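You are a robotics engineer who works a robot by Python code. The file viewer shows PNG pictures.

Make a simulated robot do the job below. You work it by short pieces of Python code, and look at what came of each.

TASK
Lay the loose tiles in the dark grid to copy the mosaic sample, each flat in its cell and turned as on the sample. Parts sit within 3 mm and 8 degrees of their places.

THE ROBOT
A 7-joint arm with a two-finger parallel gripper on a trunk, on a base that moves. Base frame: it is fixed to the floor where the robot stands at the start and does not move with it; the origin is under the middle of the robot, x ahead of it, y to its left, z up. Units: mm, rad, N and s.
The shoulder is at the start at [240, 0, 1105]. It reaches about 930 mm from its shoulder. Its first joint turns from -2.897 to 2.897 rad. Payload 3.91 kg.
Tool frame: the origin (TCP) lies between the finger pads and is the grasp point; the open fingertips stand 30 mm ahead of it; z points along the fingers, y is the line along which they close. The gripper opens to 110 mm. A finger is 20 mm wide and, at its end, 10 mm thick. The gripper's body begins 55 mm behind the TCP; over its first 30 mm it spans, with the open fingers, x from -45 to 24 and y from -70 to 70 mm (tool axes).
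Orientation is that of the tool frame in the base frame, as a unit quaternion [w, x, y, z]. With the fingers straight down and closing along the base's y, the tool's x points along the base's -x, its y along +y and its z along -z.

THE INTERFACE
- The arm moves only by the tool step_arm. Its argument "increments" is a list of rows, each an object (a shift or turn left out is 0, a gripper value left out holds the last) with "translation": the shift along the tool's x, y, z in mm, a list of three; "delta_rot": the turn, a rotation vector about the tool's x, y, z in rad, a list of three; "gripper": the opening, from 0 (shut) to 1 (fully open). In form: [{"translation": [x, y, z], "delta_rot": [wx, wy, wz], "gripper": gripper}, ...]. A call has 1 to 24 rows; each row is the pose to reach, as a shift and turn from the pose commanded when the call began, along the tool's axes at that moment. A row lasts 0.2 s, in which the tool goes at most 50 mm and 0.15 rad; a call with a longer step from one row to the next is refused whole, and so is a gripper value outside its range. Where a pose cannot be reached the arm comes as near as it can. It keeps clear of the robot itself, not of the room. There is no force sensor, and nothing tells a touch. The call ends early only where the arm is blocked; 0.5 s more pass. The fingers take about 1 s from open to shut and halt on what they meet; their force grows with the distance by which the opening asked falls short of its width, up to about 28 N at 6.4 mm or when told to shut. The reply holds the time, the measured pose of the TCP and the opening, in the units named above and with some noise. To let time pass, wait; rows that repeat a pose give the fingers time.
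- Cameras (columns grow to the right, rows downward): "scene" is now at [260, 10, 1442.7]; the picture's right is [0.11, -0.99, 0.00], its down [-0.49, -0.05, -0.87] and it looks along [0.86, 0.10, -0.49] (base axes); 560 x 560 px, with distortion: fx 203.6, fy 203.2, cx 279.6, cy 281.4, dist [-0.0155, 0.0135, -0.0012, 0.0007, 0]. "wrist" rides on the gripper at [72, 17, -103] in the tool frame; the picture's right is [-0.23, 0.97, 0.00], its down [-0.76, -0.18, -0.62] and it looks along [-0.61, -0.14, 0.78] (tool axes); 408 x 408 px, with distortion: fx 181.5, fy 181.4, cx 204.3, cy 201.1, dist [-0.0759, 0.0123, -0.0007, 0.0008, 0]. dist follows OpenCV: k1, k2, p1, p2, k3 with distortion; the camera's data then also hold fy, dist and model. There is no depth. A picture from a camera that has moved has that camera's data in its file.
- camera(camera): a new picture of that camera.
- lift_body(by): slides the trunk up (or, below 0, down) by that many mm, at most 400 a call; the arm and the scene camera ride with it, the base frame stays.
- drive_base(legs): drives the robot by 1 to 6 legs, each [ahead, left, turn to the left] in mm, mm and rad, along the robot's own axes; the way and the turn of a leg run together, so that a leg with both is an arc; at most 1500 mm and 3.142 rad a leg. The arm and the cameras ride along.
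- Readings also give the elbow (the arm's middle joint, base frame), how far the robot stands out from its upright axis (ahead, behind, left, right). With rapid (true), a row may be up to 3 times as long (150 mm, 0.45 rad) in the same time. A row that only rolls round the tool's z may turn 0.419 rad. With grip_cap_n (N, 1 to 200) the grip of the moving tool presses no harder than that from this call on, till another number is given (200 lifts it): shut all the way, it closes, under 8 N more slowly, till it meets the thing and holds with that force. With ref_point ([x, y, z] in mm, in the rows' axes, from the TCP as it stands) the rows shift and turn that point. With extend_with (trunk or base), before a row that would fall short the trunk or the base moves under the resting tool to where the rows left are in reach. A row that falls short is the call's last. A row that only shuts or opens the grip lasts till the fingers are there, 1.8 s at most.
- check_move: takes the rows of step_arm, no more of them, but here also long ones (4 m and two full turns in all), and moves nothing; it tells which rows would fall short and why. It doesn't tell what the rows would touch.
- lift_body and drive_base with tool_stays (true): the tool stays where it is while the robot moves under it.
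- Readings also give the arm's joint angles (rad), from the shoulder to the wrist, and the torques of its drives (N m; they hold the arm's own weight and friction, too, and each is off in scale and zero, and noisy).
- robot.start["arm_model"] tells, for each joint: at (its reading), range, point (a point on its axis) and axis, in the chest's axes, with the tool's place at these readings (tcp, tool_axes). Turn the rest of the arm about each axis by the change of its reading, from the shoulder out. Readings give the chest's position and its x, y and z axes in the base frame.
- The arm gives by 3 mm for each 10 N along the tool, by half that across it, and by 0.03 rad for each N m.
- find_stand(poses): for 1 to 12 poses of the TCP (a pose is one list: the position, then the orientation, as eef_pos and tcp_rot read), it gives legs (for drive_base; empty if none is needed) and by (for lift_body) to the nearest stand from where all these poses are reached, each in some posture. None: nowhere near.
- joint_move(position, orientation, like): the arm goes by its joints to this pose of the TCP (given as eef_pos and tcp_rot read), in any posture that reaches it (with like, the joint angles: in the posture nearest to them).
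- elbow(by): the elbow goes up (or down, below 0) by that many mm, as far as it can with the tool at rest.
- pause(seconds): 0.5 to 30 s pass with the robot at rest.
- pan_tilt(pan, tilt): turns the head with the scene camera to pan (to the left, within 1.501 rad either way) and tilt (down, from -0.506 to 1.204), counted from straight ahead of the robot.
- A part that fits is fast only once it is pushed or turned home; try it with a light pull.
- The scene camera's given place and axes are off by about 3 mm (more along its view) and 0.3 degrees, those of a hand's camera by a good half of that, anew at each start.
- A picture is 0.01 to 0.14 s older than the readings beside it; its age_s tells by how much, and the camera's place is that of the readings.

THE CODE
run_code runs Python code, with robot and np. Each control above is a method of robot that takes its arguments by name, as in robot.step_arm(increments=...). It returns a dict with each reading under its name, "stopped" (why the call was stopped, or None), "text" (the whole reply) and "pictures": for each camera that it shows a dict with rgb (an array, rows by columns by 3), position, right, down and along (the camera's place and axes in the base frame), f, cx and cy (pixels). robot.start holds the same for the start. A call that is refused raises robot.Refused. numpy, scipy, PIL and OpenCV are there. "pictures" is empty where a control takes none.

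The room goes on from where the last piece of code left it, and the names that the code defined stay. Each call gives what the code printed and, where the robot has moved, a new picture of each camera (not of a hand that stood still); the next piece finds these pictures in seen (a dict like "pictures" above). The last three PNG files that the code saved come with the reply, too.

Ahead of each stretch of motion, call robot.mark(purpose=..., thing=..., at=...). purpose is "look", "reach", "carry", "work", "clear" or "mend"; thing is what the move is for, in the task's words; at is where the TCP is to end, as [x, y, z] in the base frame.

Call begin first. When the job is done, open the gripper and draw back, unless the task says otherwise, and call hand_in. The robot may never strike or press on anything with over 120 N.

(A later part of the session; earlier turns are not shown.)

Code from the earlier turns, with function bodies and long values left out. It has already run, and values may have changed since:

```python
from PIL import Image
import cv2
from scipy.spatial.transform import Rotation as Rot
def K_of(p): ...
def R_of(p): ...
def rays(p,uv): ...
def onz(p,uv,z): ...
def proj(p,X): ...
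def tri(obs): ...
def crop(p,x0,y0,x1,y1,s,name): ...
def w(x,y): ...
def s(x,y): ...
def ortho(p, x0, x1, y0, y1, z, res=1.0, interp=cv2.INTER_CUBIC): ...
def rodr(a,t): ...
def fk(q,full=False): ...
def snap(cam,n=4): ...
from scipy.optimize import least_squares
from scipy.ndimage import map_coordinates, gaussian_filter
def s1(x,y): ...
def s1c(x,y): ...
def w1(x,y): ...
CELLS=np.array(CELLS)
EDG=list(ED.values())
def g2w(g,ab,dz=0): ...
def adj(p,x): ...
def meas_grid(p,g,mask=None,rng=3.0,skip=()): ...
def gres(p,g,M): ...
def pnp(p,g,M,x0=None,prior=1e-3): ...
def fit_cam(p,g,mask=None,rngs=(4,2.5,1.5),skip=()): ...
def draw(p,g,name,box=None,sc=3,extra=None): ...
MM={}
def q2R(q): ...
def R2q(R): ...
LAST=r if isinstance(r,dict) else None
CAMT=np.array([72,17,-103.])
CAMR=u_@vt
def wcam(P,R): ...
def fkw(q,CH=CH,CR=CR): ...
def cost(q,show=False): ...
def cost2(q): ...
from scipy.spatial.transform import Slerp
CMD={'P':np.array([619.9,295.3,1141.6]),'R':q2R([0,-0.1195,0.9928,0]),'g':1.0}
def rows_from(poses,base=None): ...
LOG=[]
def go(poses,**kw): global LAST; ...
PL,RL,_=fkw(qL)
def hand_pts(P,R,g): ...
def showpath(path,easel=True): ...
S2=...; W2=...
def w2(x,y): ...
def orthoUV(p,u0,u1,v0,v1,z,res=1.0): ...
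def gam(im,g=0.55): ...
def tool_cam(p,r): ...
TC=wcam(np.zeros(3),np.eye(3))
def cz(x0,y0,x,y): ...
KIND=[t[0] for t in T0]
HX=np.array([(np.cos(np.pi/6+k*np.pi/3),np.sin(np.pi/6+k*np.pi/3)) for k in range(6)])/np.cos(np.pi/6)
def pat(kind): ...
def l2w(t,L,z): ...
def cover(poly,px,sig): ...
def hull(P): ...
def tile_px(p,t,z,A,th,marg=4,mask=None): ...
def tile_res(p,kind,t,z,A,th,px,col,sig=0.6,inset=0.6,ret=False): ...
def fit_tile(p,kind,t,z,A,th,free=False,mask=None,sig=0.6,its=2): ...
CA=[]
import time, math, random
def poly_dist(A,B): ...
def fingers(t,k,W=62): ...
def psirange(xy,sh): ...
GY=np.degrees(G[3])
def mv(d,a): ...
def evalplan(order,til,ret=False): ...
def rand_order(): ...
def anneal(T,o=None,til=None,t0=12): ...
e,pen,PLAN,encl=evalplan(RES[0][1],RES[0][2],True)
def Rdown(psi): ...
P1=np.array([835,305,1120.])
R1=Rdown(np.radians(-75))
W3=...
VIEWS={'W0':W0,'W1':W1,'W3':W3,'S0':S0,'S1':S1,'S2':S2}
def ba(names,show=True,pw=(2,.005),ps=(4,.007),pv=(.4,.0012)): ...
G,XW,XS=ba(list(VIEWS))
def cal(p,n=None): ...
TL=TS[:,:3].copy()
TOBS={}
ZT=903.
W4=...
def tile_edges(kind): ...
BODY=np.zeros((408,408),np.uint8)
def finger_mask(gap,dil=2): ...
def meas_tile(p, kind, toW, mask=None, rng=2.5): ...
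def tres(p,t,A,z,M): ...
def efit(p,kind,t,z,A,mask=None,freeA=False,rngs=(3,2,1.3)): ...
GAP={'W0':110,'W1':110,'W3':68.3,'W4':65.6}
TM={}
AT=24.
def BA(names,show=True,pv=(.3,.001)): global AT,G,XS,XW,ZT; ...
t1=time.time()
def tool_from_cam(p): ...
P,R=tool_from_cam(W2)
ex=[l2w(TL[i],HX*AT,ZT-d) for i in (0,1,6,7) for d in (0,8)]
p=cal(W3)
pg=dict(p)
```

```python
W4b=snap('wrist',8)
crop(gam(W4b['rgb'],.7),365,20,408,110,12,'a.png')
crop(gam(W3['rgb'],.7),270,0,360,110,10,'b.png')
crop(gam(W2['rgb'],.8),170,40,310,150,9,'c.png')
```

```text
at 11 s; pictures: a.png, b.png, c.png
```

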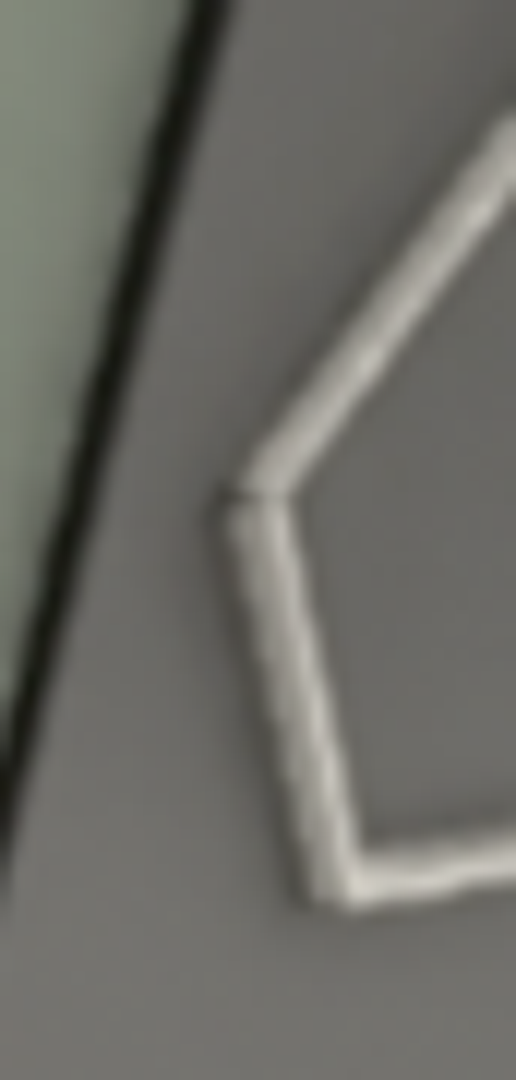

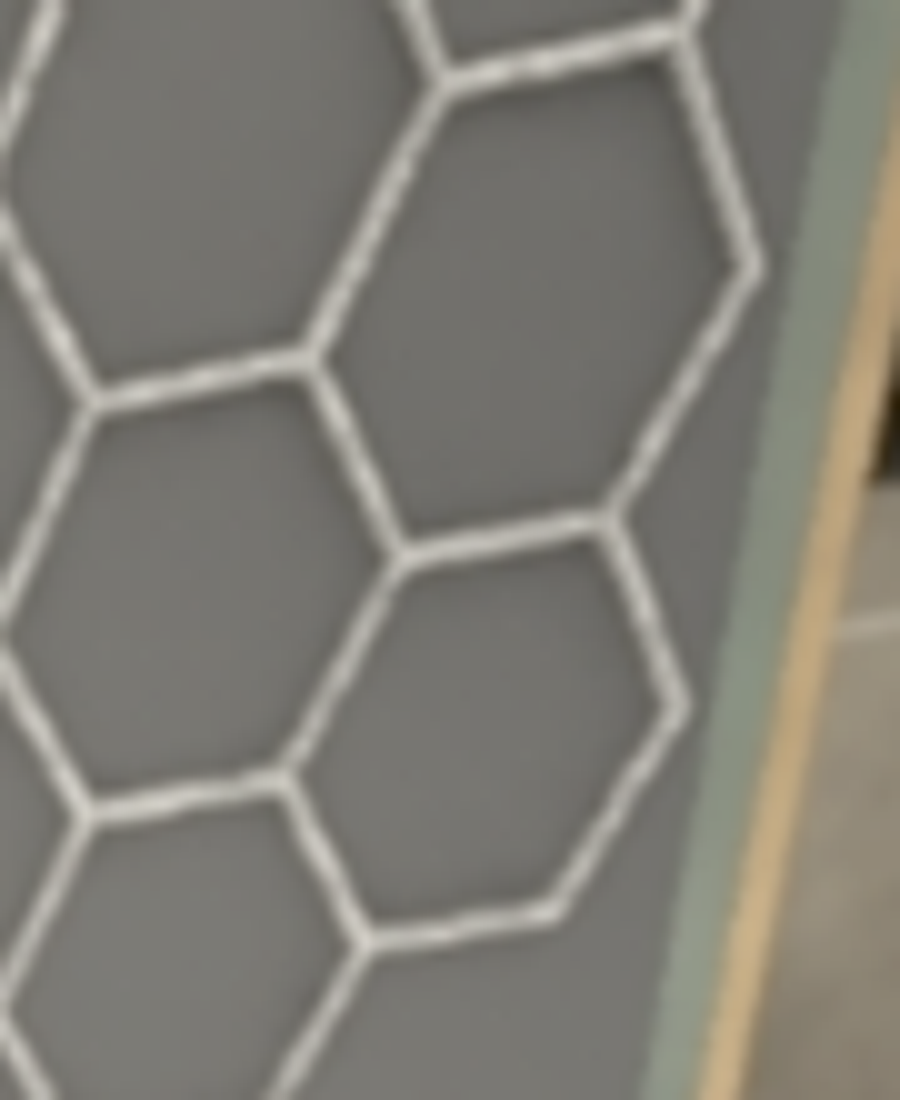

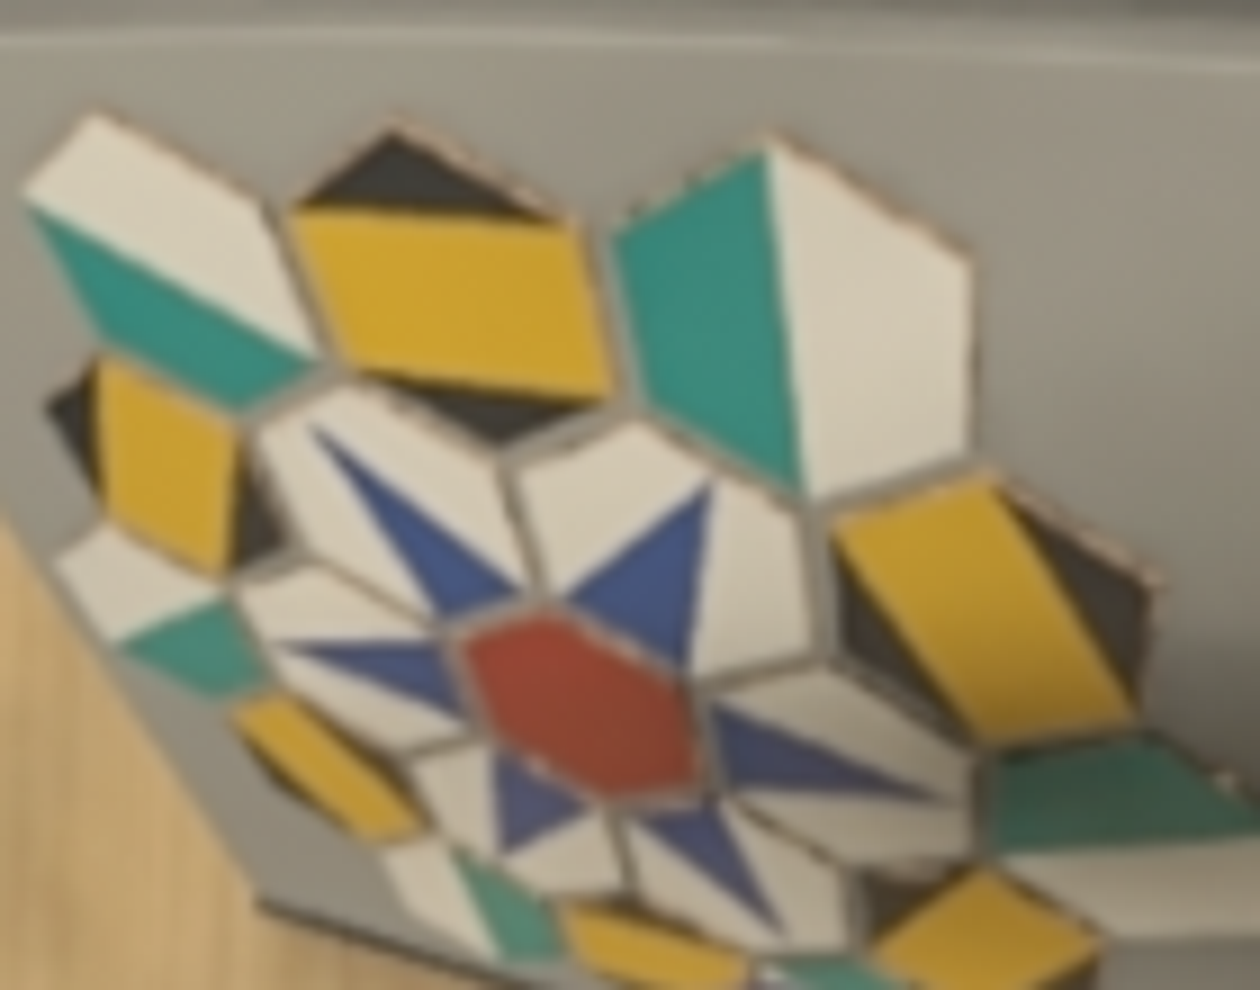

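```python
def yaw_of(R): return np.arctan2(R[1,0],R[0,0])
def line(P,R,N,g=None,P0=None,R0=None,ease=True):
    P0=CMD['P'] if P0 is None else P0;R0=CMD['R'] if R0 is None else R0
    sl=Slerp([0,1],Rot.from_matrix([R0,R]));ts=np.linspace(0,1,N+1)[1:]
    ss=1-(1-ts)**1.7 if ease else ts
    return [(P0+(P-P0)*s_,sl(min(s_,1)).as_matrix(),g) for s_ in ss]
x,M=efit(cal(W4),'blue',TL[0],ZT,AT+.15,finger_mask(65.6));print(x)
Pa,Ra=tool_from_cam(W4);err=Pa-CMD['P']
Pg=np.array([x[0],x[1],ZT-4.5+30])-err*0.7;Rg=Rdown(x[2]+np.radians(-30))
robot.mark(purpose='reach',thing='blue-point tile',at=[float(v) for v in Pg])
r=go(line(Pg,Rg,3,0.6))
W5=snap('wrist',4);VIEWS['W5']=W5;GAP['W5']=65.6
Pa,Ra=tool_from_cam(W5);print(Pa,Pa-CMD['P'],np.degrees(Rot.from_matrix(Ra@CMD['R'].T).as_rotvec()))
for i in (0,6):
    x5,M=efit(cal(W5),KIND[i],TL[i],ZT,AT+.15,finger_mask(65.6),True);print(x5,TL[i],len(M));TM['W5',i]=M
draw(cal(W5),None,'a.png',(140,120,300,230),8,[l2w(TL[0],HX*AT,ZT)])
```

```text
[1011.16531089  369.14383408   -0.79192279   23.9096308 ]
t 11.7 pos [1012.7, 368.2, 925.4] err [ 1.6 -0.3 -1.5] [-0.25  0.05  0.08] gap 65.3 q [-0.997, 1.672, 1.641, 1.262, 1.45, 1.538, 1.297] stopped None
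[1011.90022473  368.33088516  926.07169141] [ 0.77349902 -0.176119   -0.87411472] [-0.18313358  0.22616976 -0.03026002]
[1011.16928506  368.03661431   -0.79275488   24.0173375 ] [1011.24282587  369.16142235   -0.79240036] 32
[914.97457523 328.52200671   1.56942757  24.11332996] [915.7362948  329.67082285   1.56749383] 28
at 12 s; pictures: scene, wrist, a.png
```

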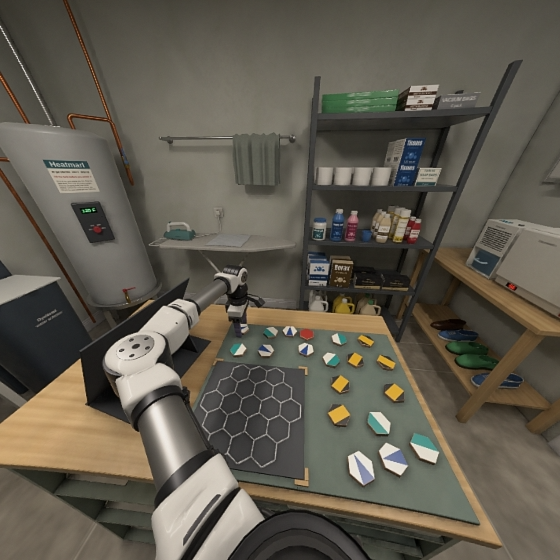

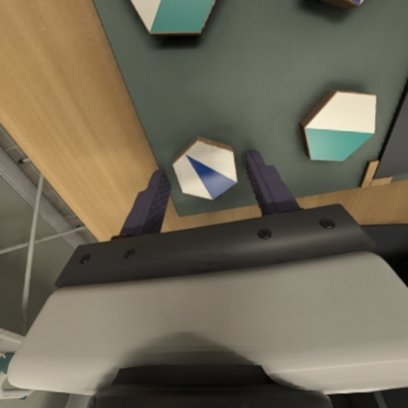

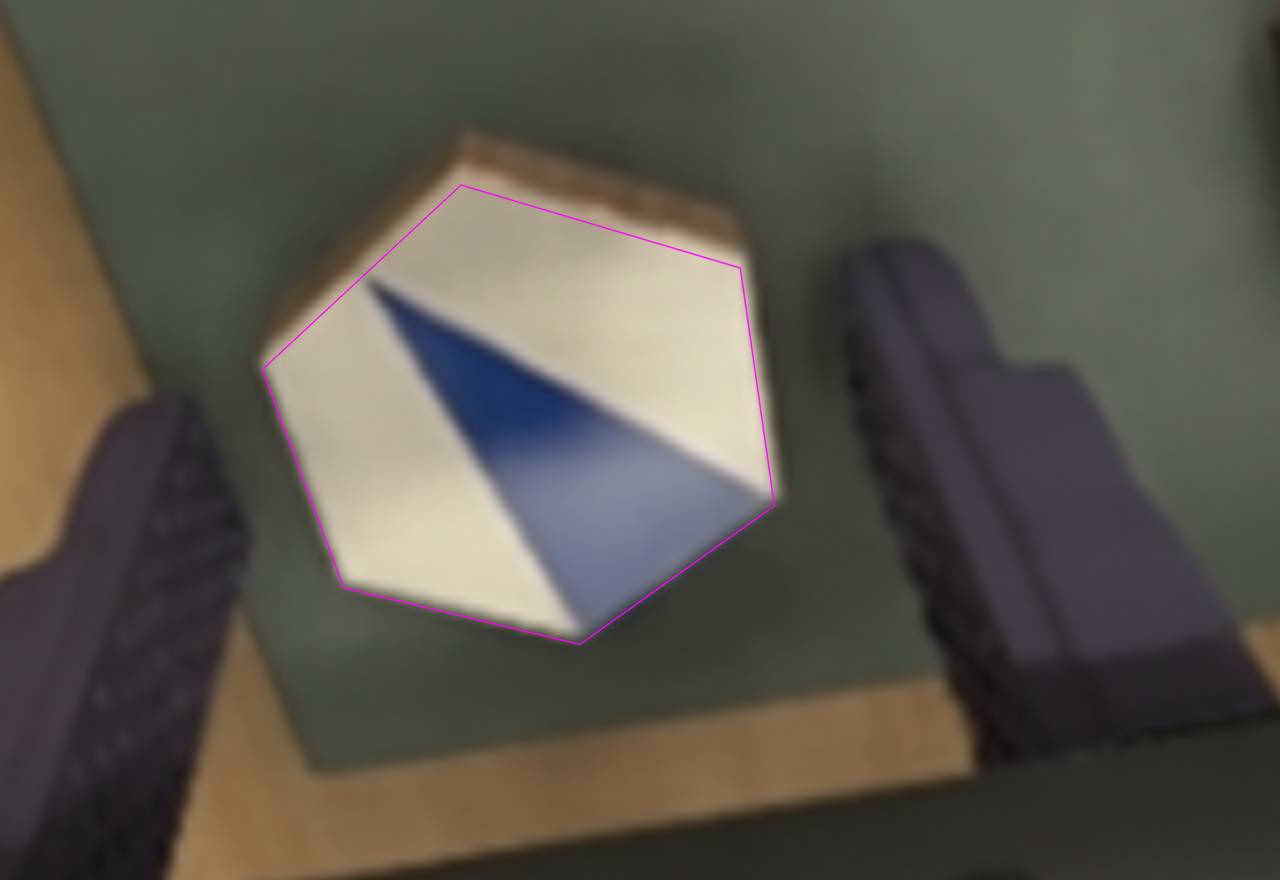

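```python
from scipy.interpolate import PchipInterpolator
def transit(P0,ps0,P1,ps1,zc,g0=None,g1=None,vmax=42.,wmax=.135,up=True,down=True):
    # smooth lift - travel - lower path; level travel starts only once clear
    D=np.linalg.norm((P1-P0)[:2]);s_=np.linspace(0,1,801)
    h0=max(zc-P0[2],0);h1=max(zc-P1[2],0);Lh=max(D,abs(ps1-ps0)*vmax/wmax,60)
    a=min(.3,h0*1.6/(Lh+1.6*(h0+h1))+.02);b=min(.3,h1*1.6/(Lh+1.6*(h0+h1))+.02)
    sm=lambda t:np.clip(t,0,1)**2*(3-2*np.clip(t,0,1))
    f0=a*.45 if up else 0;f1=b*.25 if down else 0
    t=np.clip((s_-f0)/(1-f0-f1),0,1);w_=.5*t+.5*sm(t)
    w_=gaussian_filter(np.r_[np.zeros(100),w_,np.ones(100)],10)[100:-100];w_=(w_-w_[0])/(w_[-1]-w_[0])
    ez=lambda t:np.sin(np.clip(t,0,1)*np.pi/2)
    z=zc-(zc-P0[2])*(1-ez(s_/(a*1.6)))-(zc-P1[2])*(1-ez((1-s_)/(b*1.8)))
    XYZ=np.c_[P0[:2]+(P1-P0)[:2]*w_[:,None],z];ps=ps0+(ps1-ps0)*w_
    dl=np.linalg.norm(np.diff(XYZ,axis=0),axis=1);cum=np.r_[0,np.cumsum(dl)]
    mid=(cum[1:]+cum[:-1])/2
    v=np.minimum(vmax,np.minimum(np.sqrt(12**2+2*14*mid),np.sqrt(7**2+2*12*(cum[-1]-mid))))
    dt=np.maximum(dl/v,np.abs(np.diff(ps))/wmax);T=np.r_[0,np.cumsum(dt+1e-9)];N=int(np.ceil(T[-1]))
    out=[]
    for k in range(1,N+1):
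        tt=T[-1]*k/N;P=np.array([np.interp(tt,T,XYZ[:,j]) for j in range(3)])
        g=None if g1 is None else g0+(g1-g0)*min(1,max(0,(k-2)/2))
        out.append((P,Rdown(np.interp(tt,T,ps)),g))
    return out
PSI=yaw_of(CMD['R'])
def target(c,i,pp):
    # cell centre, tile angle there
    return g2w(G,CELLS[c])[0],G[3]+CA[c]
i,c,o=PLAN[0]
C,ang=target(c,i,None);psp=G[3]+np.radians(round((o[1]-GY)/60)*60)
Ph=np.array([C[0],C[1],945.])
path=transit(CMD['P'],PSI,Ph,psp,968)
showpath(path);ck=robot.check_move(increments=rows_from(path))['text'];print(ck)
if 'every row' in ck:
    robot.mark(purpose='reach',thing='blue-point tile',at=[float(v) for v in CMD['P']])
    r=go([(CMD['P'],CMD['R'],0.0)],grip_cap_n=15)
    W6=snap('wrist',2)
    if 43<r['finger_gap']<50:
        robot.mark(purpose='carry',thing='blue-point tile',at=[float(C[0]),float(C[1]),930.])
        r=go(path);PSI=psp
        W7=snap('wrist',4);VIEWS['W7']=W7;GAP['W7']=r['finger_gap']
        crop(W7,130,90,290,230,7,'a.png');crop(W6,130,90,290,230,7,'b.png')
```

```text
[1011.  368.  944.] 17 0.001 None 131.0
[995. 354. 961.] 28 0.041 None 128.0
[968. 329. 968.] 37 0.07 None 140.0
[940. 304. 968.] 38 0.074 None 143.0
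[912. 278. 968.] 38 0.074 None 157.0
[883. 253. 968.] 38 0.074 None 176.0
[855. 227. 968.] 38 0.073 None 196.0
[833. 207. 965.] 31 0.059 None 215.0
[819. 194. 955.] 21 0.035 None 230.0
[815. 191. 945.] 11 0.009 None 237.0
every row is in reach
t 13.1 pos [1012.8, 368.2, 925.3] err [ 1.7 -0.3 -1.6] [-0.02  0.16 -0.08] gap 47.3 q [-0.997, 1.672, 1.641, 1.262, 1.45, 1.538, 1.297] stopped None
t 15.6 pos [815.1, 190.2, 944.7] err [-0.3 -0.8 -0.3] [-0.06  0.15 -0.3 ] gap 47.1 q [-1.429, 1.792, 1.541, 2.285, 1.381, 1.449, 0.202] stopped None
at 16 s; pictures: scene, wrist, a.png, b.png
```

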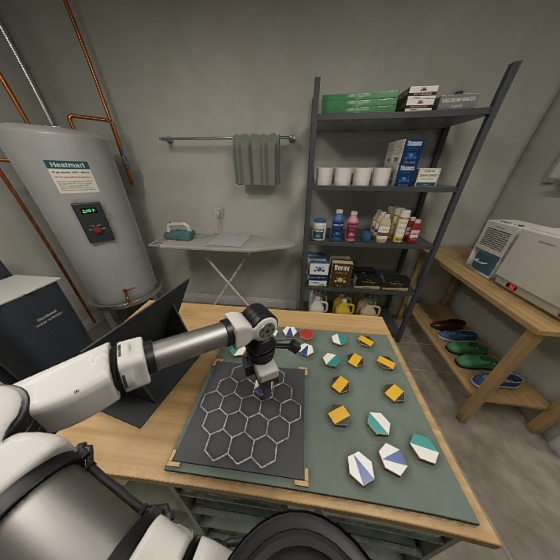

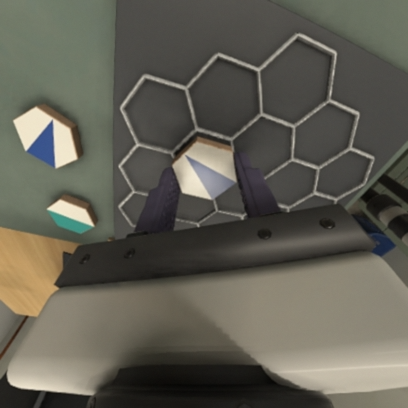

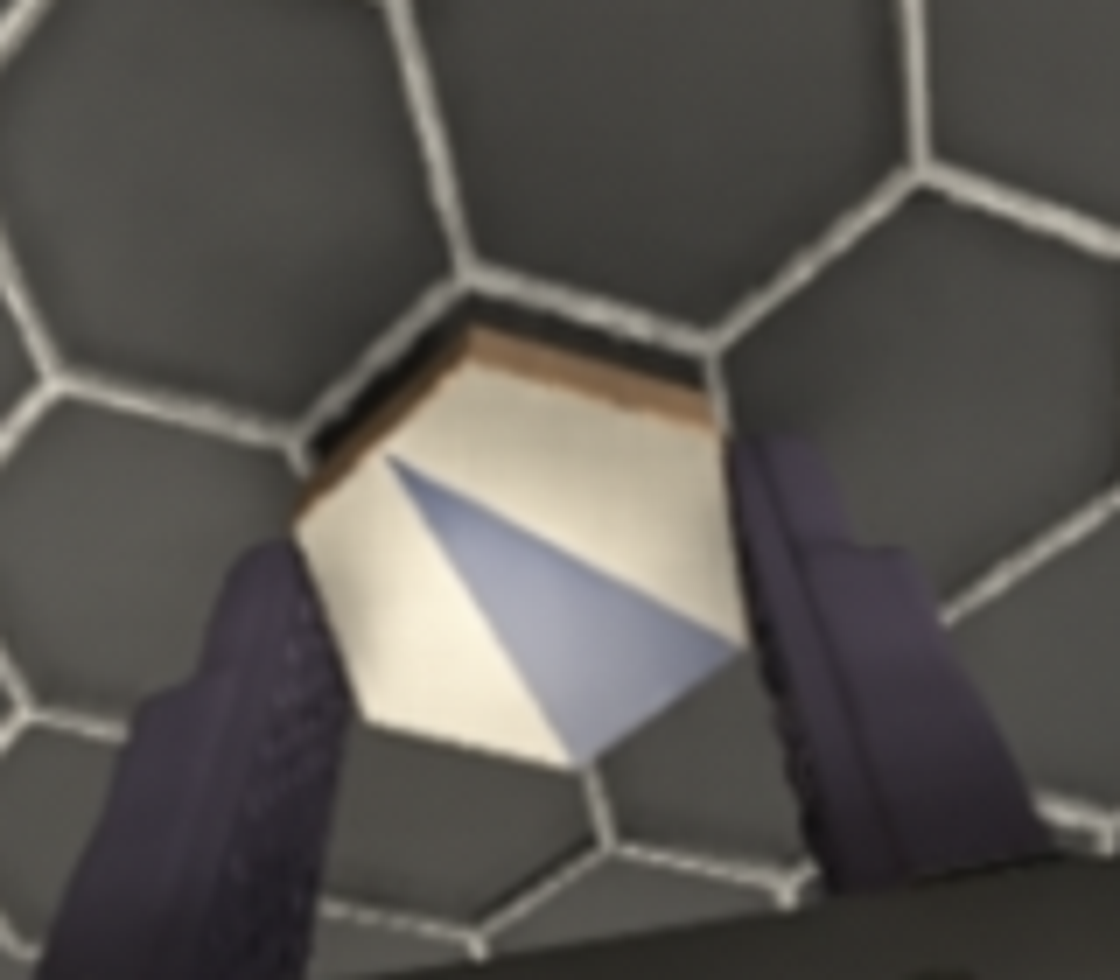

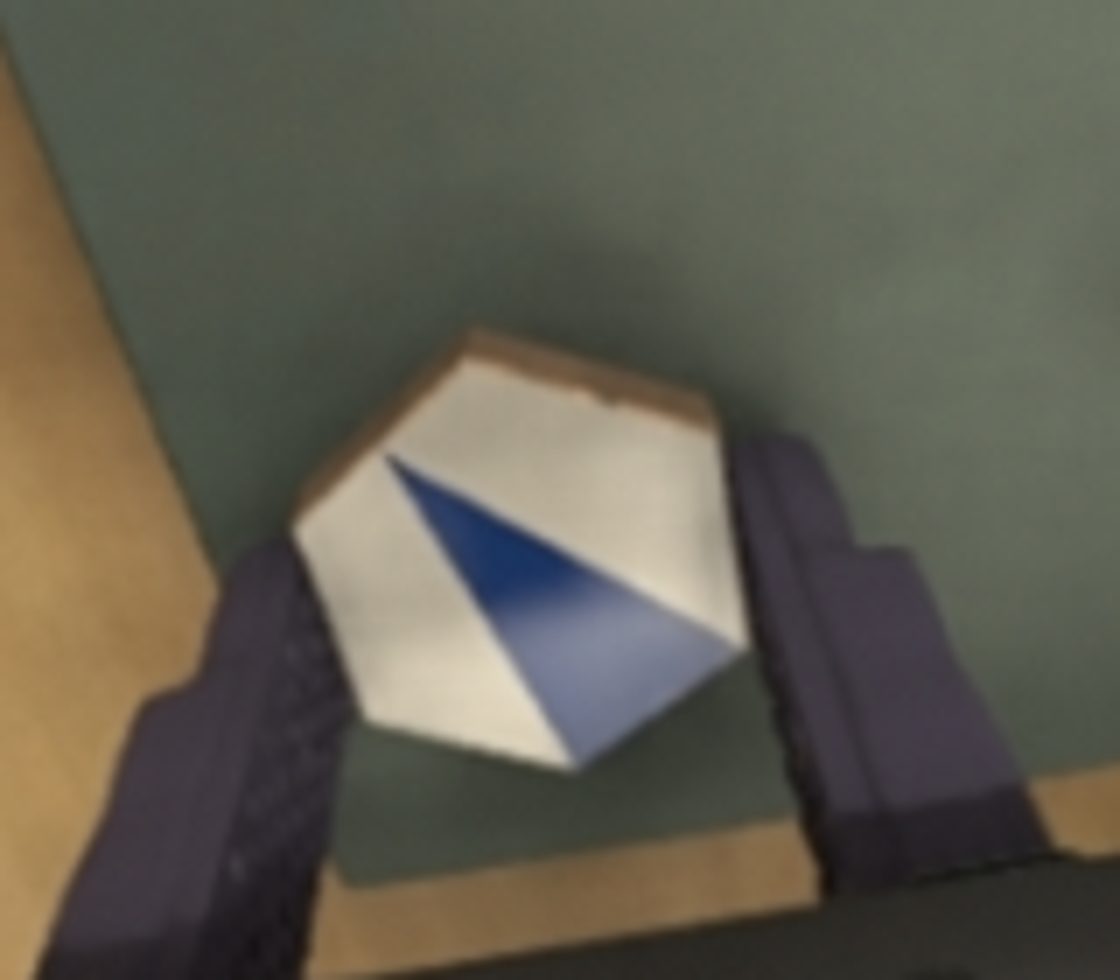

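```python
CAMT=np.array([72,17,-103.])
def hand_mask(gap,held=True):
    m=finger_mask(gap,3)
    if held:
        L=np.vstack([np.c_[HX[:,1]*26,HX[:,0]*26,np.full(6,z)] for z in(24,35)])
        cv2.fillConvexPoly(m,np.int32(np.round(hull(proj(cal(TC),L)))),1);m=cv2.dilate(m,np.ones((3,3)))
    return m
mk=hand_mask(47.1);p=cal(W7)
x,M=fit_cam(p,G,mk,(4,2.5,2));MM['W7']=M;print(len(M),x[:3].round(2),np.degrees(x[3:]).round(2),gres(adj(p,x),G,M).std())
for i_ in (6,7):
    xx,M=efit(p,KIND[i_],TL[i_],ZT,AT+.15,mk,True);print(xx,TL[i_],len(M));TM['W7',i_]=M
t1=time.time();BA(list(VIEWS),pv=(.6,.002));print(time.time()-t1)
# in-hand pose: use a virtual world in which the tool is at the origin, fingers down
def TCd(p): q=cal(wcam(np.zeros(3),Rdown(0)));q['rgb']=p['rgb'];return q
for p in (W5,W6,W7):
    q=TCd(p)
    x,M=efit(q,'blue',[0,0,np.radians(30)],-25.7,AT+.15,finger_mask(47.1,0) if p is not W5 else None,True);print(x[:2].round(2),np.degrees(x[2]).round(2),x[3].round(2),len(M),tres(q,x,x[3],-25.7,M).std().round(2))
```

```text
56 [-0.52 -0.72  0.69] [0.1  0.14 0.08] 0.14843013798329255
[915.76250061 331.65831156   1.5730466   24.21122778] [915.7362948  329.67082285   1.56749383] 27
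[945.24527764 241.27647661  -1.74561223  23.99897562] [945.189736   240.03894411  -1.74567838] 32
grid [764.987 205.502 898.395   0.239  52.008] +- [0.572 0.554 1.939 0.002 0.098]
A 23.62 0.08 ztop 901.03 1.94 edge bias [0.22 0.12]
wrist [-0.5 -0.7 -0.7] [-0.31  0.12 -0.02] +- [0.6 1.3 1.5] [0.07 0.09 0.1 ]
scene [-5.9  2.1 -2.6] [-0.35  0.1  -0.15] +- [1.2 1.7 1.4] [0.08 0.12 0.1 ]
base0 [-0.4 -0.3  0. ] [ 0.02 -0.01 -0.06] +- [1.2 1.5 0.3] [0.05 0.04 0.11]
  W0 [0.2 0.1 0.3] [0.   0.05 0.04] 0.92
  W1 [-0.2  0.2 -0.6] [-0.14 -0.01 -0.  ] 0.67
  W3 [-0.4  0.2  0.1] [0.07 0.02 0.01] 0.6
  S0 [ 0.1 -0.1 -0.4] [-0.01 -0.03 -0.01] 0.57
  S1 [-0.3  0.2 -0.3] [ 0.02  0.03 -0.  ] 0.48
  S2 [ 0.1 -0.1  0.7] [-0.03  0.01 -0.  ] 0.38
  W4 [ 0.2 -0.4 -0.6] [ 0.03 -0.03 -0.01] 0.44
  W5 [0.3 0.1 0.7] [-0.06 -0.06 -0.1 ] 0.57
  W7 [-0.1 -0.2  0.1] [0.03 0.04 0.05] 0.93
25.386327505111694
[-0.   -1.02] 29.88 24.0 32 0.19
[-0.15 -0.51] 30.04 24.11 24 0.21
[-0.15 -0.45] 30.26 24.04 24 0.15
at 16 s; pictures: none, as the robot has not moved
```

```python
def locate(n):
    # camera pose of a stored view, refined on grid lines and loose tiles
    p=cal(VIEWS[n]);ks=[k[1] for k in TM if k[0]==n]
    def f(x):
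        q=adj(p,x);R=[x[:3]/.7,x[3:]/.002]
        if n in MM and len(MM[n]): R.append(gres(q,G,MM[n])/.15)
        for i in ks:
            D=np.linalg.norm(q['position']-np.r_[TL[i,:2],ZT])/q['f'];R.append(tres(q,TL[i],AT+(.22 if n[0]=='W' else .12)*D,ZT,TM[n,i])/.3)
        return np.concatenate(R)
    return adj(p,least_squares(f,np.zeros(6),x_scale='jac',loss='soft_l1',f_scale=2).x)
LOC={n:locate(n) for n in('W1','W3','W4','W5','W7','S2')}
def edge_at(p,P0,P1,rng=3,thr=5):
    uv=proj(p,P0+(P1-P0)*np.linspace(0,1,9)[:,None]);img=p['rgb'].astype(float)
    if uv.min()<7 or uv.max()>img.shape[0]-8: return None
    d=uv[-1]-uv[0];d/=np.linalg.norm(d);n=np.array([-d[1],d[0]]);os_=np.arange(-rng-2,rng+2.01,.1)
    pp=uv[:,None,:]+os_[None,:,None]*n
    pr=np.array([map_coordinates(img[...,c],[pp[...,1],pp[...,0]],order=1,mode='nearest').mean(0) for c in range(3)])
    g=np.linalg.norm(gaussian_filter(pr,(0,4),order=(0,1)),axis=0)*10;k=np.argmax(np.where(np.abs(os_)<=rng,g,-1))
    if g[k]<thr or abs(os_[k])>rng-.2: return None
    win=np.abs(os_-os_[k])<=1.2;wt=np.clip(g[win]-.6*g[k],0,None);return uv[4]+n*(wt*os_[win]).sum()/wt.sum(),n
def gm(ab,dz=0): return g2w(G,np.array(ab)/G[4],dz)
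def toG(P):
    d=np.array(P,float).reshape(-1,3)-G[:3];c,s_=np.cos(G[3]),np.sin(G[3]);return np.c_[c*d[:,0]+s_*d[:,1],-s_*d[:,0]+c*d[:,1],d[:,2]]
for n,p in LOC.items():
    cg=toG(p['position'])[0];mk=finger_mask(GAP[n],8) if n[0]=='W' else None
    for nm,ax,val in(('far',0,125),('near',0,-125),('left',1,138),('right',1,-138)):
        if (cg[ax]-val)*np.sign(val)>0: continue
        vs=[]
        for t in np.arange(-100,101,12.):
            ab=np.array([[val,t-5],[val,t+5]]) if ax==0 else np.array([[t-5,val],[t+5,val]])
            P=gm(ab,-1.5);uv=proj(p,P.mean(0))[0]
            if ((P.mean(0)-p['position'])@p['along'])<20 or uv.min()<5 or uv.max()>p['rgb'].shape[0]-5 or (mk is not None and mk[int(uv[1]),int(uv[0])]): continue
            e=edge_at(p,P[0],P[1],3 if n!='S2' else 1.6)
            if e: vs.append(toG(onz(p,e[0],G[2]))[0,ax])
        if len(vs)>2: print(n,nm,len(vs),'at grid z: %.2f sd %.2f'%(np.median(vs),np.std(vs)),'slope %.2f'%((np.median(vs)-cg[ax])/cg[2]))
```

```text
W1 right 7 at grid z: -136.51 sd 0.11 slope -0.79
W3 far 8 at grid z: 127.99 sd 0.19 slope 0.16
W3 near 8 at grid z: -125.29 sd 1.99 slope -0.62
W3 left 14 at grid z: 138.83 sd 1.78 slope 0.41
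W7 far 14 at grid z: 126.40 sd 0.11 slope 0.39
W7 near 4 at grid z: -122.54 sd 0.97 slope -1.27
W7 right 8 at grid z: -138.71 sd 0.05 slope -0.28
S2 far 15 at grid z: 124.77 sd 2.16 slope 0.75
S2 left 14 at grid z: 138.46 sd 0.18 slope 0.45
S2 right 14 at grid z: -140.76 sd 0.60 slope -0.06
at 16 s; pictures: none, as the robot has not moved
```

```python
import matplotlib;matplotlib.use('Agg');import matplotlib.pyplot as plt
def rib_profiles(p,mk):
    cg=toG(p['position'])[0];gray=p['rgb'].astype(float).mean(2);out=[]
    for a,b,cs in EDG:
        a,b=a*G[4],b*G[4];d=(b-a)/np.linalg.norm(b-a);n=np.array([-d[1],d[0]]);m=(a+b)/2
        sl=((m-cg[:2])@n)/cg[2]
        if sl<0: n=-n;sl=-sl
        os_=np.arange(-7,7.01,.1);ab=(a+(b-a)*np.linspace(.25,.75,15)[:,None])[:,None,:]+os_[None,:,None]*n
        uv=proj(p,gm(ab.reshape(-1,2)))
        if uv.min()<1 or uv.max()>406 or mk[np.int32(uv[:,1]),np.int32(uv[:,0])].any(): continue
        pr=map_coordinates(gray,[uv[:,1],uv[:,0]],order=3).reshape(15,-1).mean(0)
        dd=uv.reshape(15,-1,2);t=dd[-1,70]-dd[0,70];t/=np.linalg.norm(t);ppm=abs((dd[7,-1]-dd[7,0])@[-t[1],t[0]])/14
        out.append((sl,ppm,pr))
    return os_,sorted(out,key=lambda o:o[0])
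os_,out=rib_profiles(LOC['W7'],hand_mask(47));os_,o4=rib_profiles(LOC['W4'],finger_mask(66));out+=o4
fig,ax=plt.subplots(5,5,figsize=(15,11))
for a,(sl,ppm,pr) in zip(ax.ravel(),out): a.plot(os_,pr);a.set_title('slope %.2f  %.2f px/mm'%(sl,ppm));a.grid();a.set_xticks(range(-6,7,2))
plt.tight_layout();plt.savefig('a.png',dpi=90);plt.close();print(len(out))
crop(gam(W7['rgb'],.8),230,20,390,210,6,'b.png')
```

```text
Traceback (most recent call last):
  File "code35", line 2, in <module>
    import matplotlib;matplotlib.use('Agg');import matplotlib.pyplot as plt
    ^^^^^^^^^^^^^^^^^
ModuleNotFoundError: No module named 'matplotlib'
at 16 s; pictures: none, as the robot has not moved
```

```python
def rib_profiles(p,mk):
    cg=toG(p['position'])[0];gray=p['rgb'].astype(float).mean(2);out=[]
    for a,b,cs in EDG:
        a,b=a*G[4],b*G[4];d=(b-a)/np.linalg.norm(b-a);n=np.array([-d[1],d[0]]);m=(a+b)/2
        sl=((m-cg[:2])@n)/cg[2]
        if sl<0: n=-n;sl=-sl
        os_=np.arange(-7,7.01,.1);ab=(a+(b-a)*np.linspace(.25,.75,15)[:,None])[:,None,:]+os_[None,:,None]*n
        P=gm(ab.reshape(-1,2))
        if ((P-p['position'])@p['along']).min()<30: continue
        uv=proj(p,P)
        if uv.min()<1 or uv.max()>406 or mk[np.int32(uv[:,1]),np.int32(uv[:,0])].any(): continue
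        pr=map_coordinates(gray,[uv[:,1],uv[:,0]],order=3).reshape(15,-1).mean(0)
        dd=uv.reshape(15,-1,2);t=dd[-1,70]-dd[0,70];t/=np.linalg.norm(t);ppm=abs((dd[7,-1]-dd[7,0])@[-t[1],t[0]])/14
        out.append((sl,ppm,pr))
    return os_,sorted(out,key=lambda o:o[0])
os_,out=rib_profiles(LOC['W7'],hand_mask(47));os_,o4=rib_profiles(LOC['W4'],finger_mask(66));out+=o4
can=np.full((5*200,5*280,3),255,np.uint8)
for k,(sl,ppm,pr) in enumerate(out[:25]):
    x0,y0=k%5*280,k//5*200
    for o in range(-6,7,2): cv2.line(can,(x0+140+o*19,y0+15),(x0+140+o*19,y0+195),(210,210,210) if o else (255,150,150),1)
    cv2.polylines(can,[np.int32(np.c_[x0+140+os_*19,y0+215-pr])],False,(0,0,0),1,cv2.LINE_AA)
    bg=(pr[0]+pr[-1])/2;h=np.nonzero(pr>(bg+pr.max())/2)[0]
    cv2.putText(can,'sl %.2f  %.2fpx/mm w %.1f'%(sl,ppm,os_[h[-1]]-os_[h[0]]),(x0+10,y0+14),0,.5,(0,0,200),1)
Image.fromarray(can).save('a.png');print(len(out))
crop(gam(W7['rgb'],.8),230,20,390,210,6,'b.png')
```

```text
25
at 16 s; pictures: a.png, b.png
```

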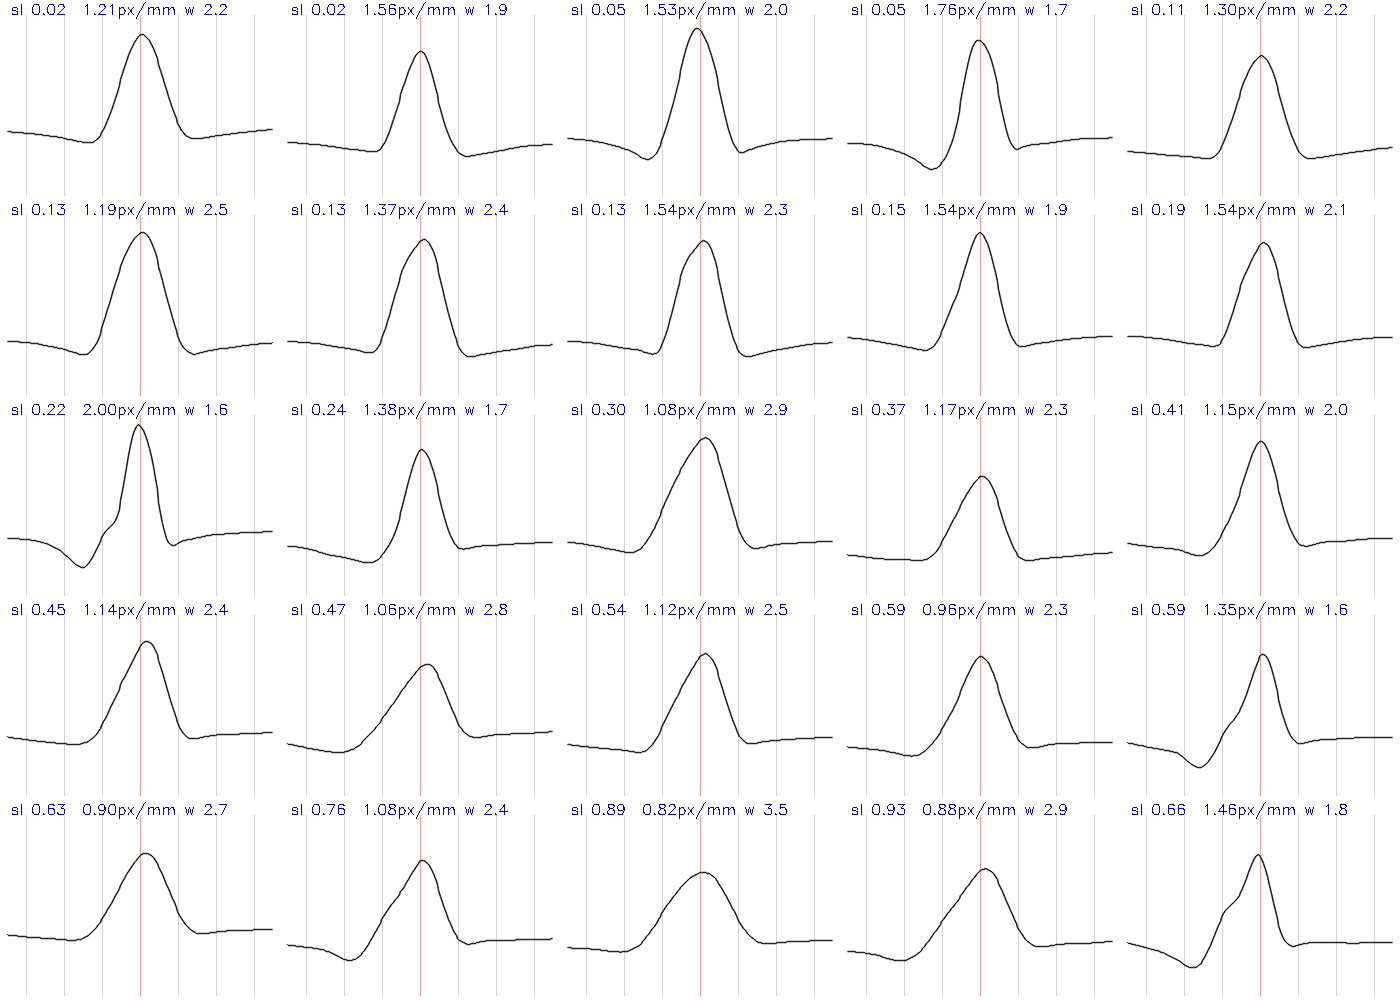

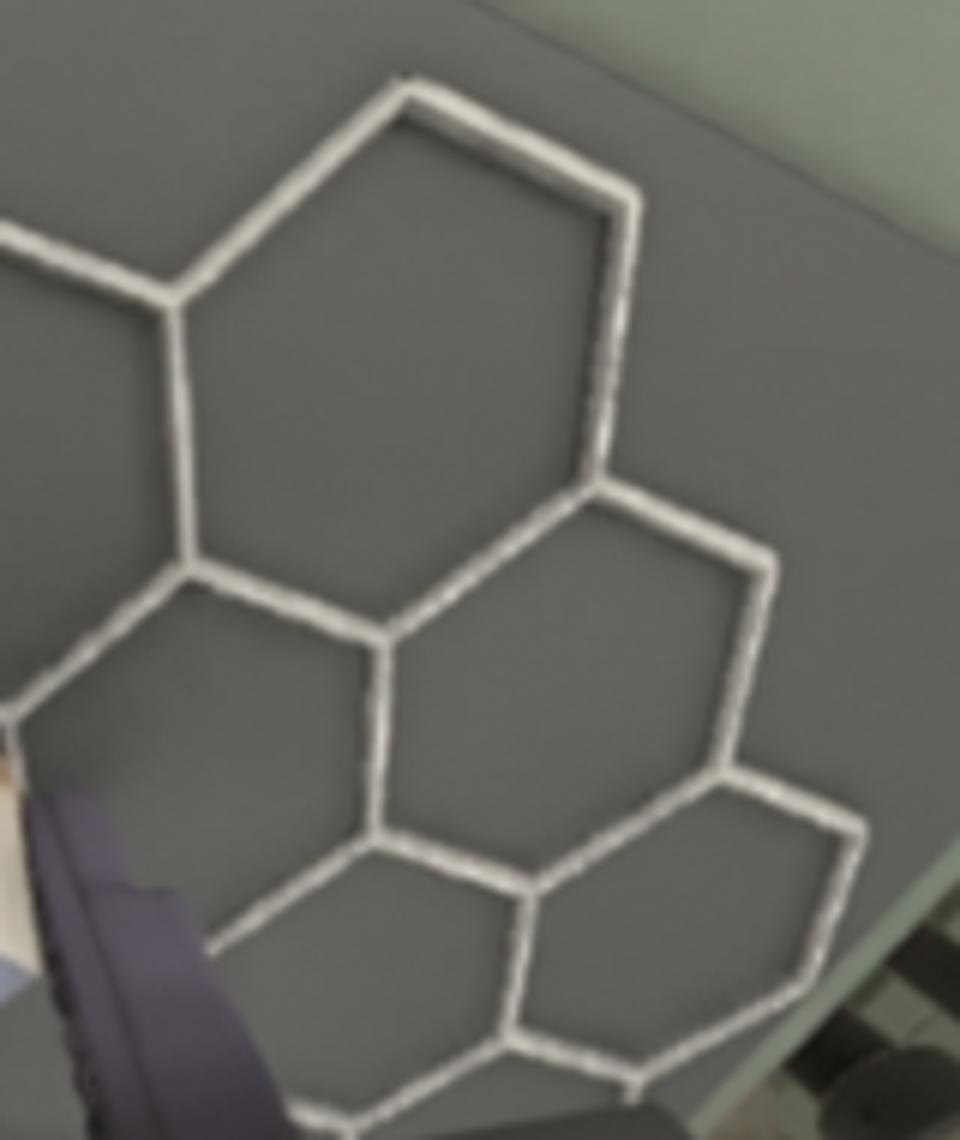

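```python
def AAPP(p,P): return AT+.22*np.linalg.norm(p['position']-P)/p['f']
def true_tool(pl):
    # tool pose that belongs to a located (calibrated) camera
    tc=cal(TC);R=R_of(pl)@R_of(tc).T;return pl['position']-R@tc['position'],R
def inhand(p,kind,th0,gap,z0=-24.5):
    q=TCd(p);x,M=efit(q,kind,[0,0,th0],z0,AT+.2,finger_mask(gap,0),True)
    Aexp=AAPP(q,np.array([0,0,z0]));k=Aexp/x[3];cam=q['position'];P=cam+(np.r_[x[:2],z0]-cam)*k
    return P,x[2],len(M),tres(q,x,x[3],z0,M).std()
for p in (W6,W7): print(inhand(p,'blue',np.radians(30),47.1))
def held_world(pl,Ph,th):
    Pt,Rt=true_tool(pl);Rv=Rt@Rdown(0).T;d=Rv@[np.cos(th),np.sin(th),0]
    return Pt+Rv@Ph,np.arctan2(d[1],d[0])
Ph,th,_,_=inhand(W7,'blue',np.radians(30),47.1)
Pt,Rt=true_tool(LOC['W7']);print('true tool - cmd',Pt-CMD['P'],np.degrees(Rot.from_matrix(Rt@CMD['R'].T).as_rotvec()))
Pw,aw=held_world(LOC['W7'],Ph,th);C,ang=target(14,0,None);print(Pw,C,np.degrees(aw-ang))
wrap=lambda a:(a+np.pi)%(2*np.pi)-np.pi
ZP=ZT+3.0
Pp=CMD['P']+np.r_[C[:2]-Pw[:2],ZP+1.2-Pw[2]];psn=PSI+wrap(ang-aw);print(Pp,Pp-CMD['P'])
def descend(Pp,psn,g=None):
    P0=CMD['P'];out=[]
    for fxy,fz in((1,.55),(1,.88),(1,1)):
        out.append((np.r_[P0[:2]+(Pp-P0)[:2]*fxy,P0[2]+(Pp[2]-P0[2])*fz],Rdown(psn),g))
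    return out
robot.mark(purpose='carry',thing='blue-point tile',at=[float(v) for v in Pp])
r=go(descend(Pp,psn));PSI=psn
W8=snap('wrist',4);VIEWS['W8']=W8;GAP['W8']=r['finger_gap']
x,M=fit_cam(cal(W8),G,hand_mask(47.1),(4,2.5,2));MM['W8']=M
for i_ in (6,7):
    xx,M=efit(cal(W8),KIND[i_],TL[i_],ZT,AT+.15,hand_mask(47.1),True)
    if xx is not None: TM['W8',i_]=M
LOC['W8']=locate('W8')
Ph,th,n_,e=inhand(W8,'blue',np.radians(30),47.1);print(Ph,np.degrees(th),n_,e)
Pt,Rt=true_tool(LOC['W8']);print('true tool - cmd',Pt-CMD['P'],np.degrees(Rot.from_matrix(Rt@CMD['R'].T).as_rotvec()))
Pw,aw=held_world(LOC['W8'],Ph,th);print(Pw-C,np.degrees(aw-ang))
crop(gam(W8['rgb'],.8),150,115,270,215,10,'a.png')
```

```text
(array([  0.78365101,  -0.71649548, -24.06629676]), np.float64(0.5243168635835352), 24, np.float64(0.21072925425243547))
(array([  0.58060081,  -0.61788416, -24.41103773]), np.float64(0.5281611900829268), 24, np.float64(0.15225913377443992))
true tool - cmd [-0.22344572  0.34516274 -0.17142952] [-0.20265903  0.07720048 -0.293367  ]
[815.10696322 190.42260093 920.42076298] [814.90554137 190.90662612 898.39509792] 0.15147649721452625
[815.20928265 191.49426949 929.80476306] [ -0.20142186   0.48402519 -15.19523694]
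t 16.4 pos [814.7, 191.4, 932.3] err [-0.5 -0.1  2.5] [ 0.05  0.11 -0.15] gap 47.1 q [-1.422, 1.777, 1.578, 2.288, 1.419, 1.431, 0.195] stopped None
[  0.74151546  -0.703773   -24.19220911] 30.028830785351868 24 0.16425298838747085
true tool - cmd [0.33927991 0.30935076 1.2255333 ] [-0.14989271  0.00402484 -0.16764609]
[ 0.64233014 -0.18861055  8.44574649] -0.10677214466839118
at 16 s; pictures: scene, wrist, a.png
```

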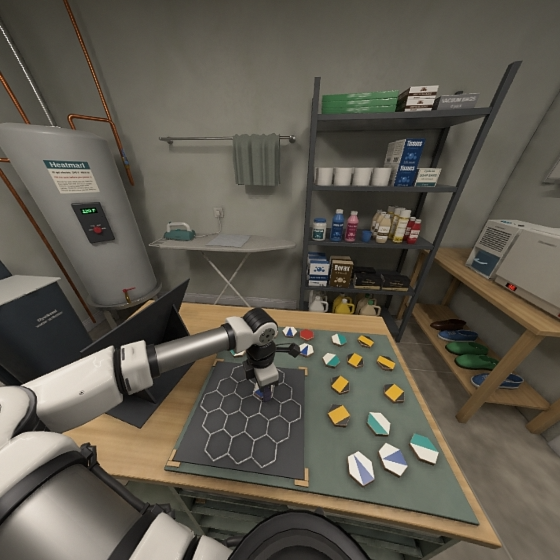

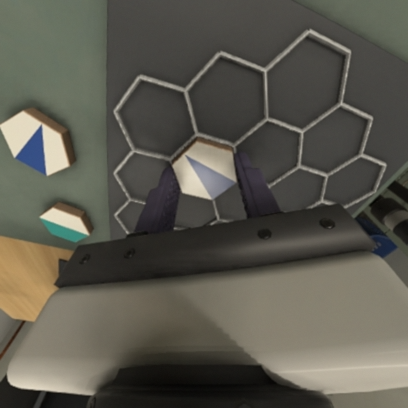

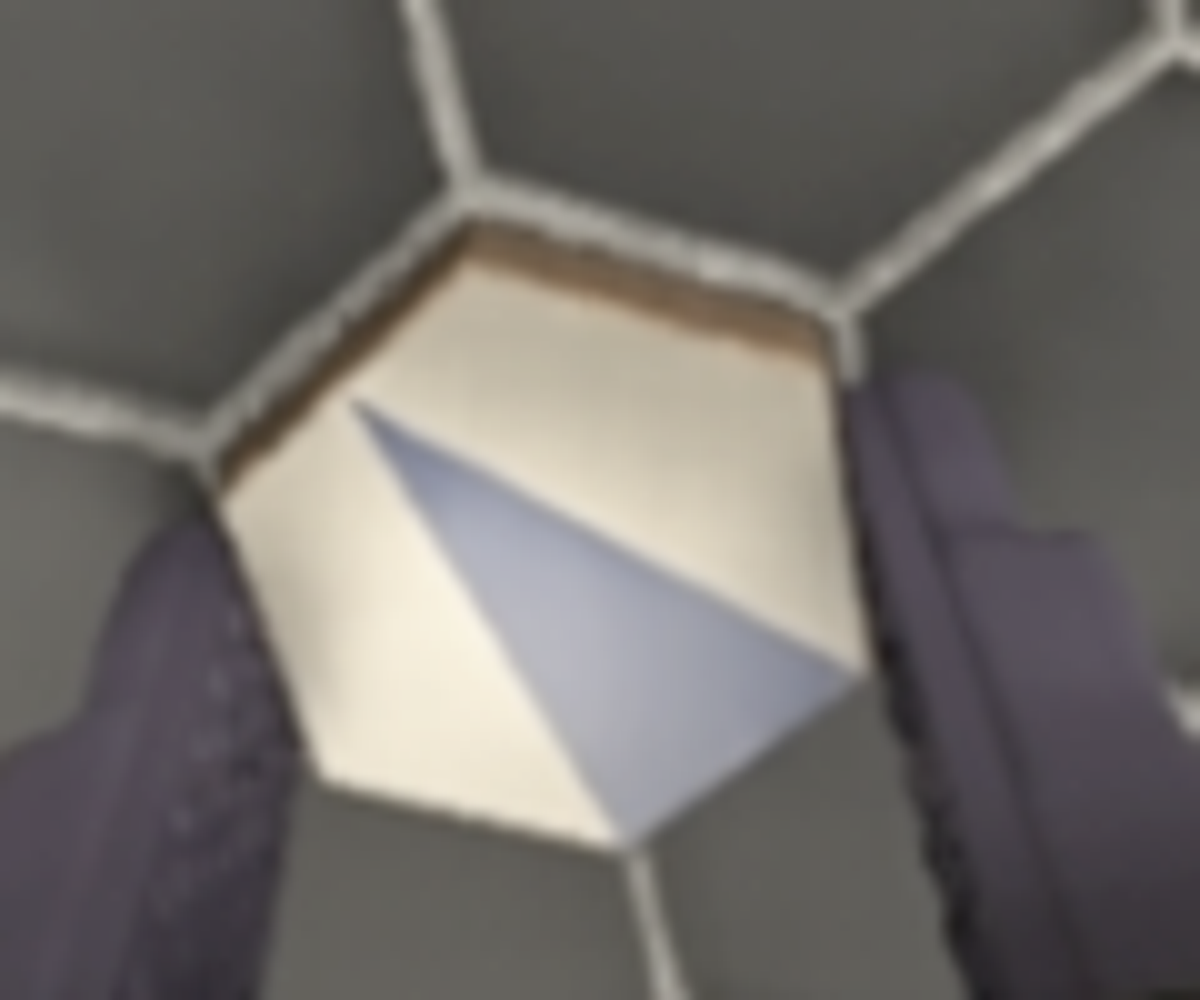

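```python
for l in LOG[-5:]: print(l['time_s'],l['eef_pos'],l['joint torques'],l['chest position'],l['elbow'])
print(LAST['text'])
pl=LOC['W8'];pg=dict(pl);pg['rgb']=gam(pl['rgb'],.7)
tt=[Pw[0],Pw[1],aw]
draw(pg,G,'a.png',(160,125,250,205),13,[l2w(tt,HX*24,Pw[2]),l2w(tt,HX*24,Pw[2]-8)])
```

```text
10.8 [1008.7, 368.3, 962.8] [-1.09, 20.33, -8.83, -1.28, -0.05, -0.07, -0.03] [403.1, -9.5, 1106.2] [650.3, 336.5, 1156.6]
11.7 [1012.7, 368.2, 925.4] [-0.46, 19.95, -8.64, -1.49, -0.15, 0.01, 0.05] [403.2, -9.5, 1106.1] [650.4, 342.3, 1140.8]
13.1 [1012.8, 368.2, 925.3] [-0.61, 19.85, -8.78, -1.34, -0.17, 0.1, 0.0] [403.2, -9.5, 1106.1] [650.4, 342.3, 1140.8]
15.6 [815.1, 190.2, 944.7] [-0.63, 12.06, -7.95, -2.29, -0.22, 0.05, 0.07] [404.5, -9.8, 1108.0] [498.3, 368.5, 1188.0]
16.4 [814.7, 191.4, 932.3] [-0.53, 11.07, -5.4, -1.35, -0.09, -0.22, 0.05] [404.2, -9.9, 1108.1] [504.3, 370.6, 1178.3]
time_s: 16.4
eef_pos: [814.7, 191.4, 932.3]
tcp_rot: [0.0, 0.919, -0.394, -0.001]
finger_gap: 47.1
joint angles: [-1.422, 1.777, 1.578, 2.288, 1.419, 1.431, 0.195]
joint torques: [-0.53, 11.07, -5.4, -1.35, -0.09, -0.22, 0.05]
elbow: [504.3, 370.6, 1178.3]
joints allow a turn about the tool's z of: [2.793, -2.618]
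trunk travel left (down, up): [-620.0, 62.0]
robot x, y, heading: [267.2, -44.5, 0.241]
stands out: [648.0, 340.0, 417.0, 340.0]
chest position: [404.2, -9.9, 1108.1]
chest axes: [[0.9714, 0.2376, 0.0004], [-0.2376, 0.9714, 0.0001], [-0.0004, -0.0002, 1.0]]
head pan, tilt: [0.11, 0.517]
at 16 s; pictures: a.png
```

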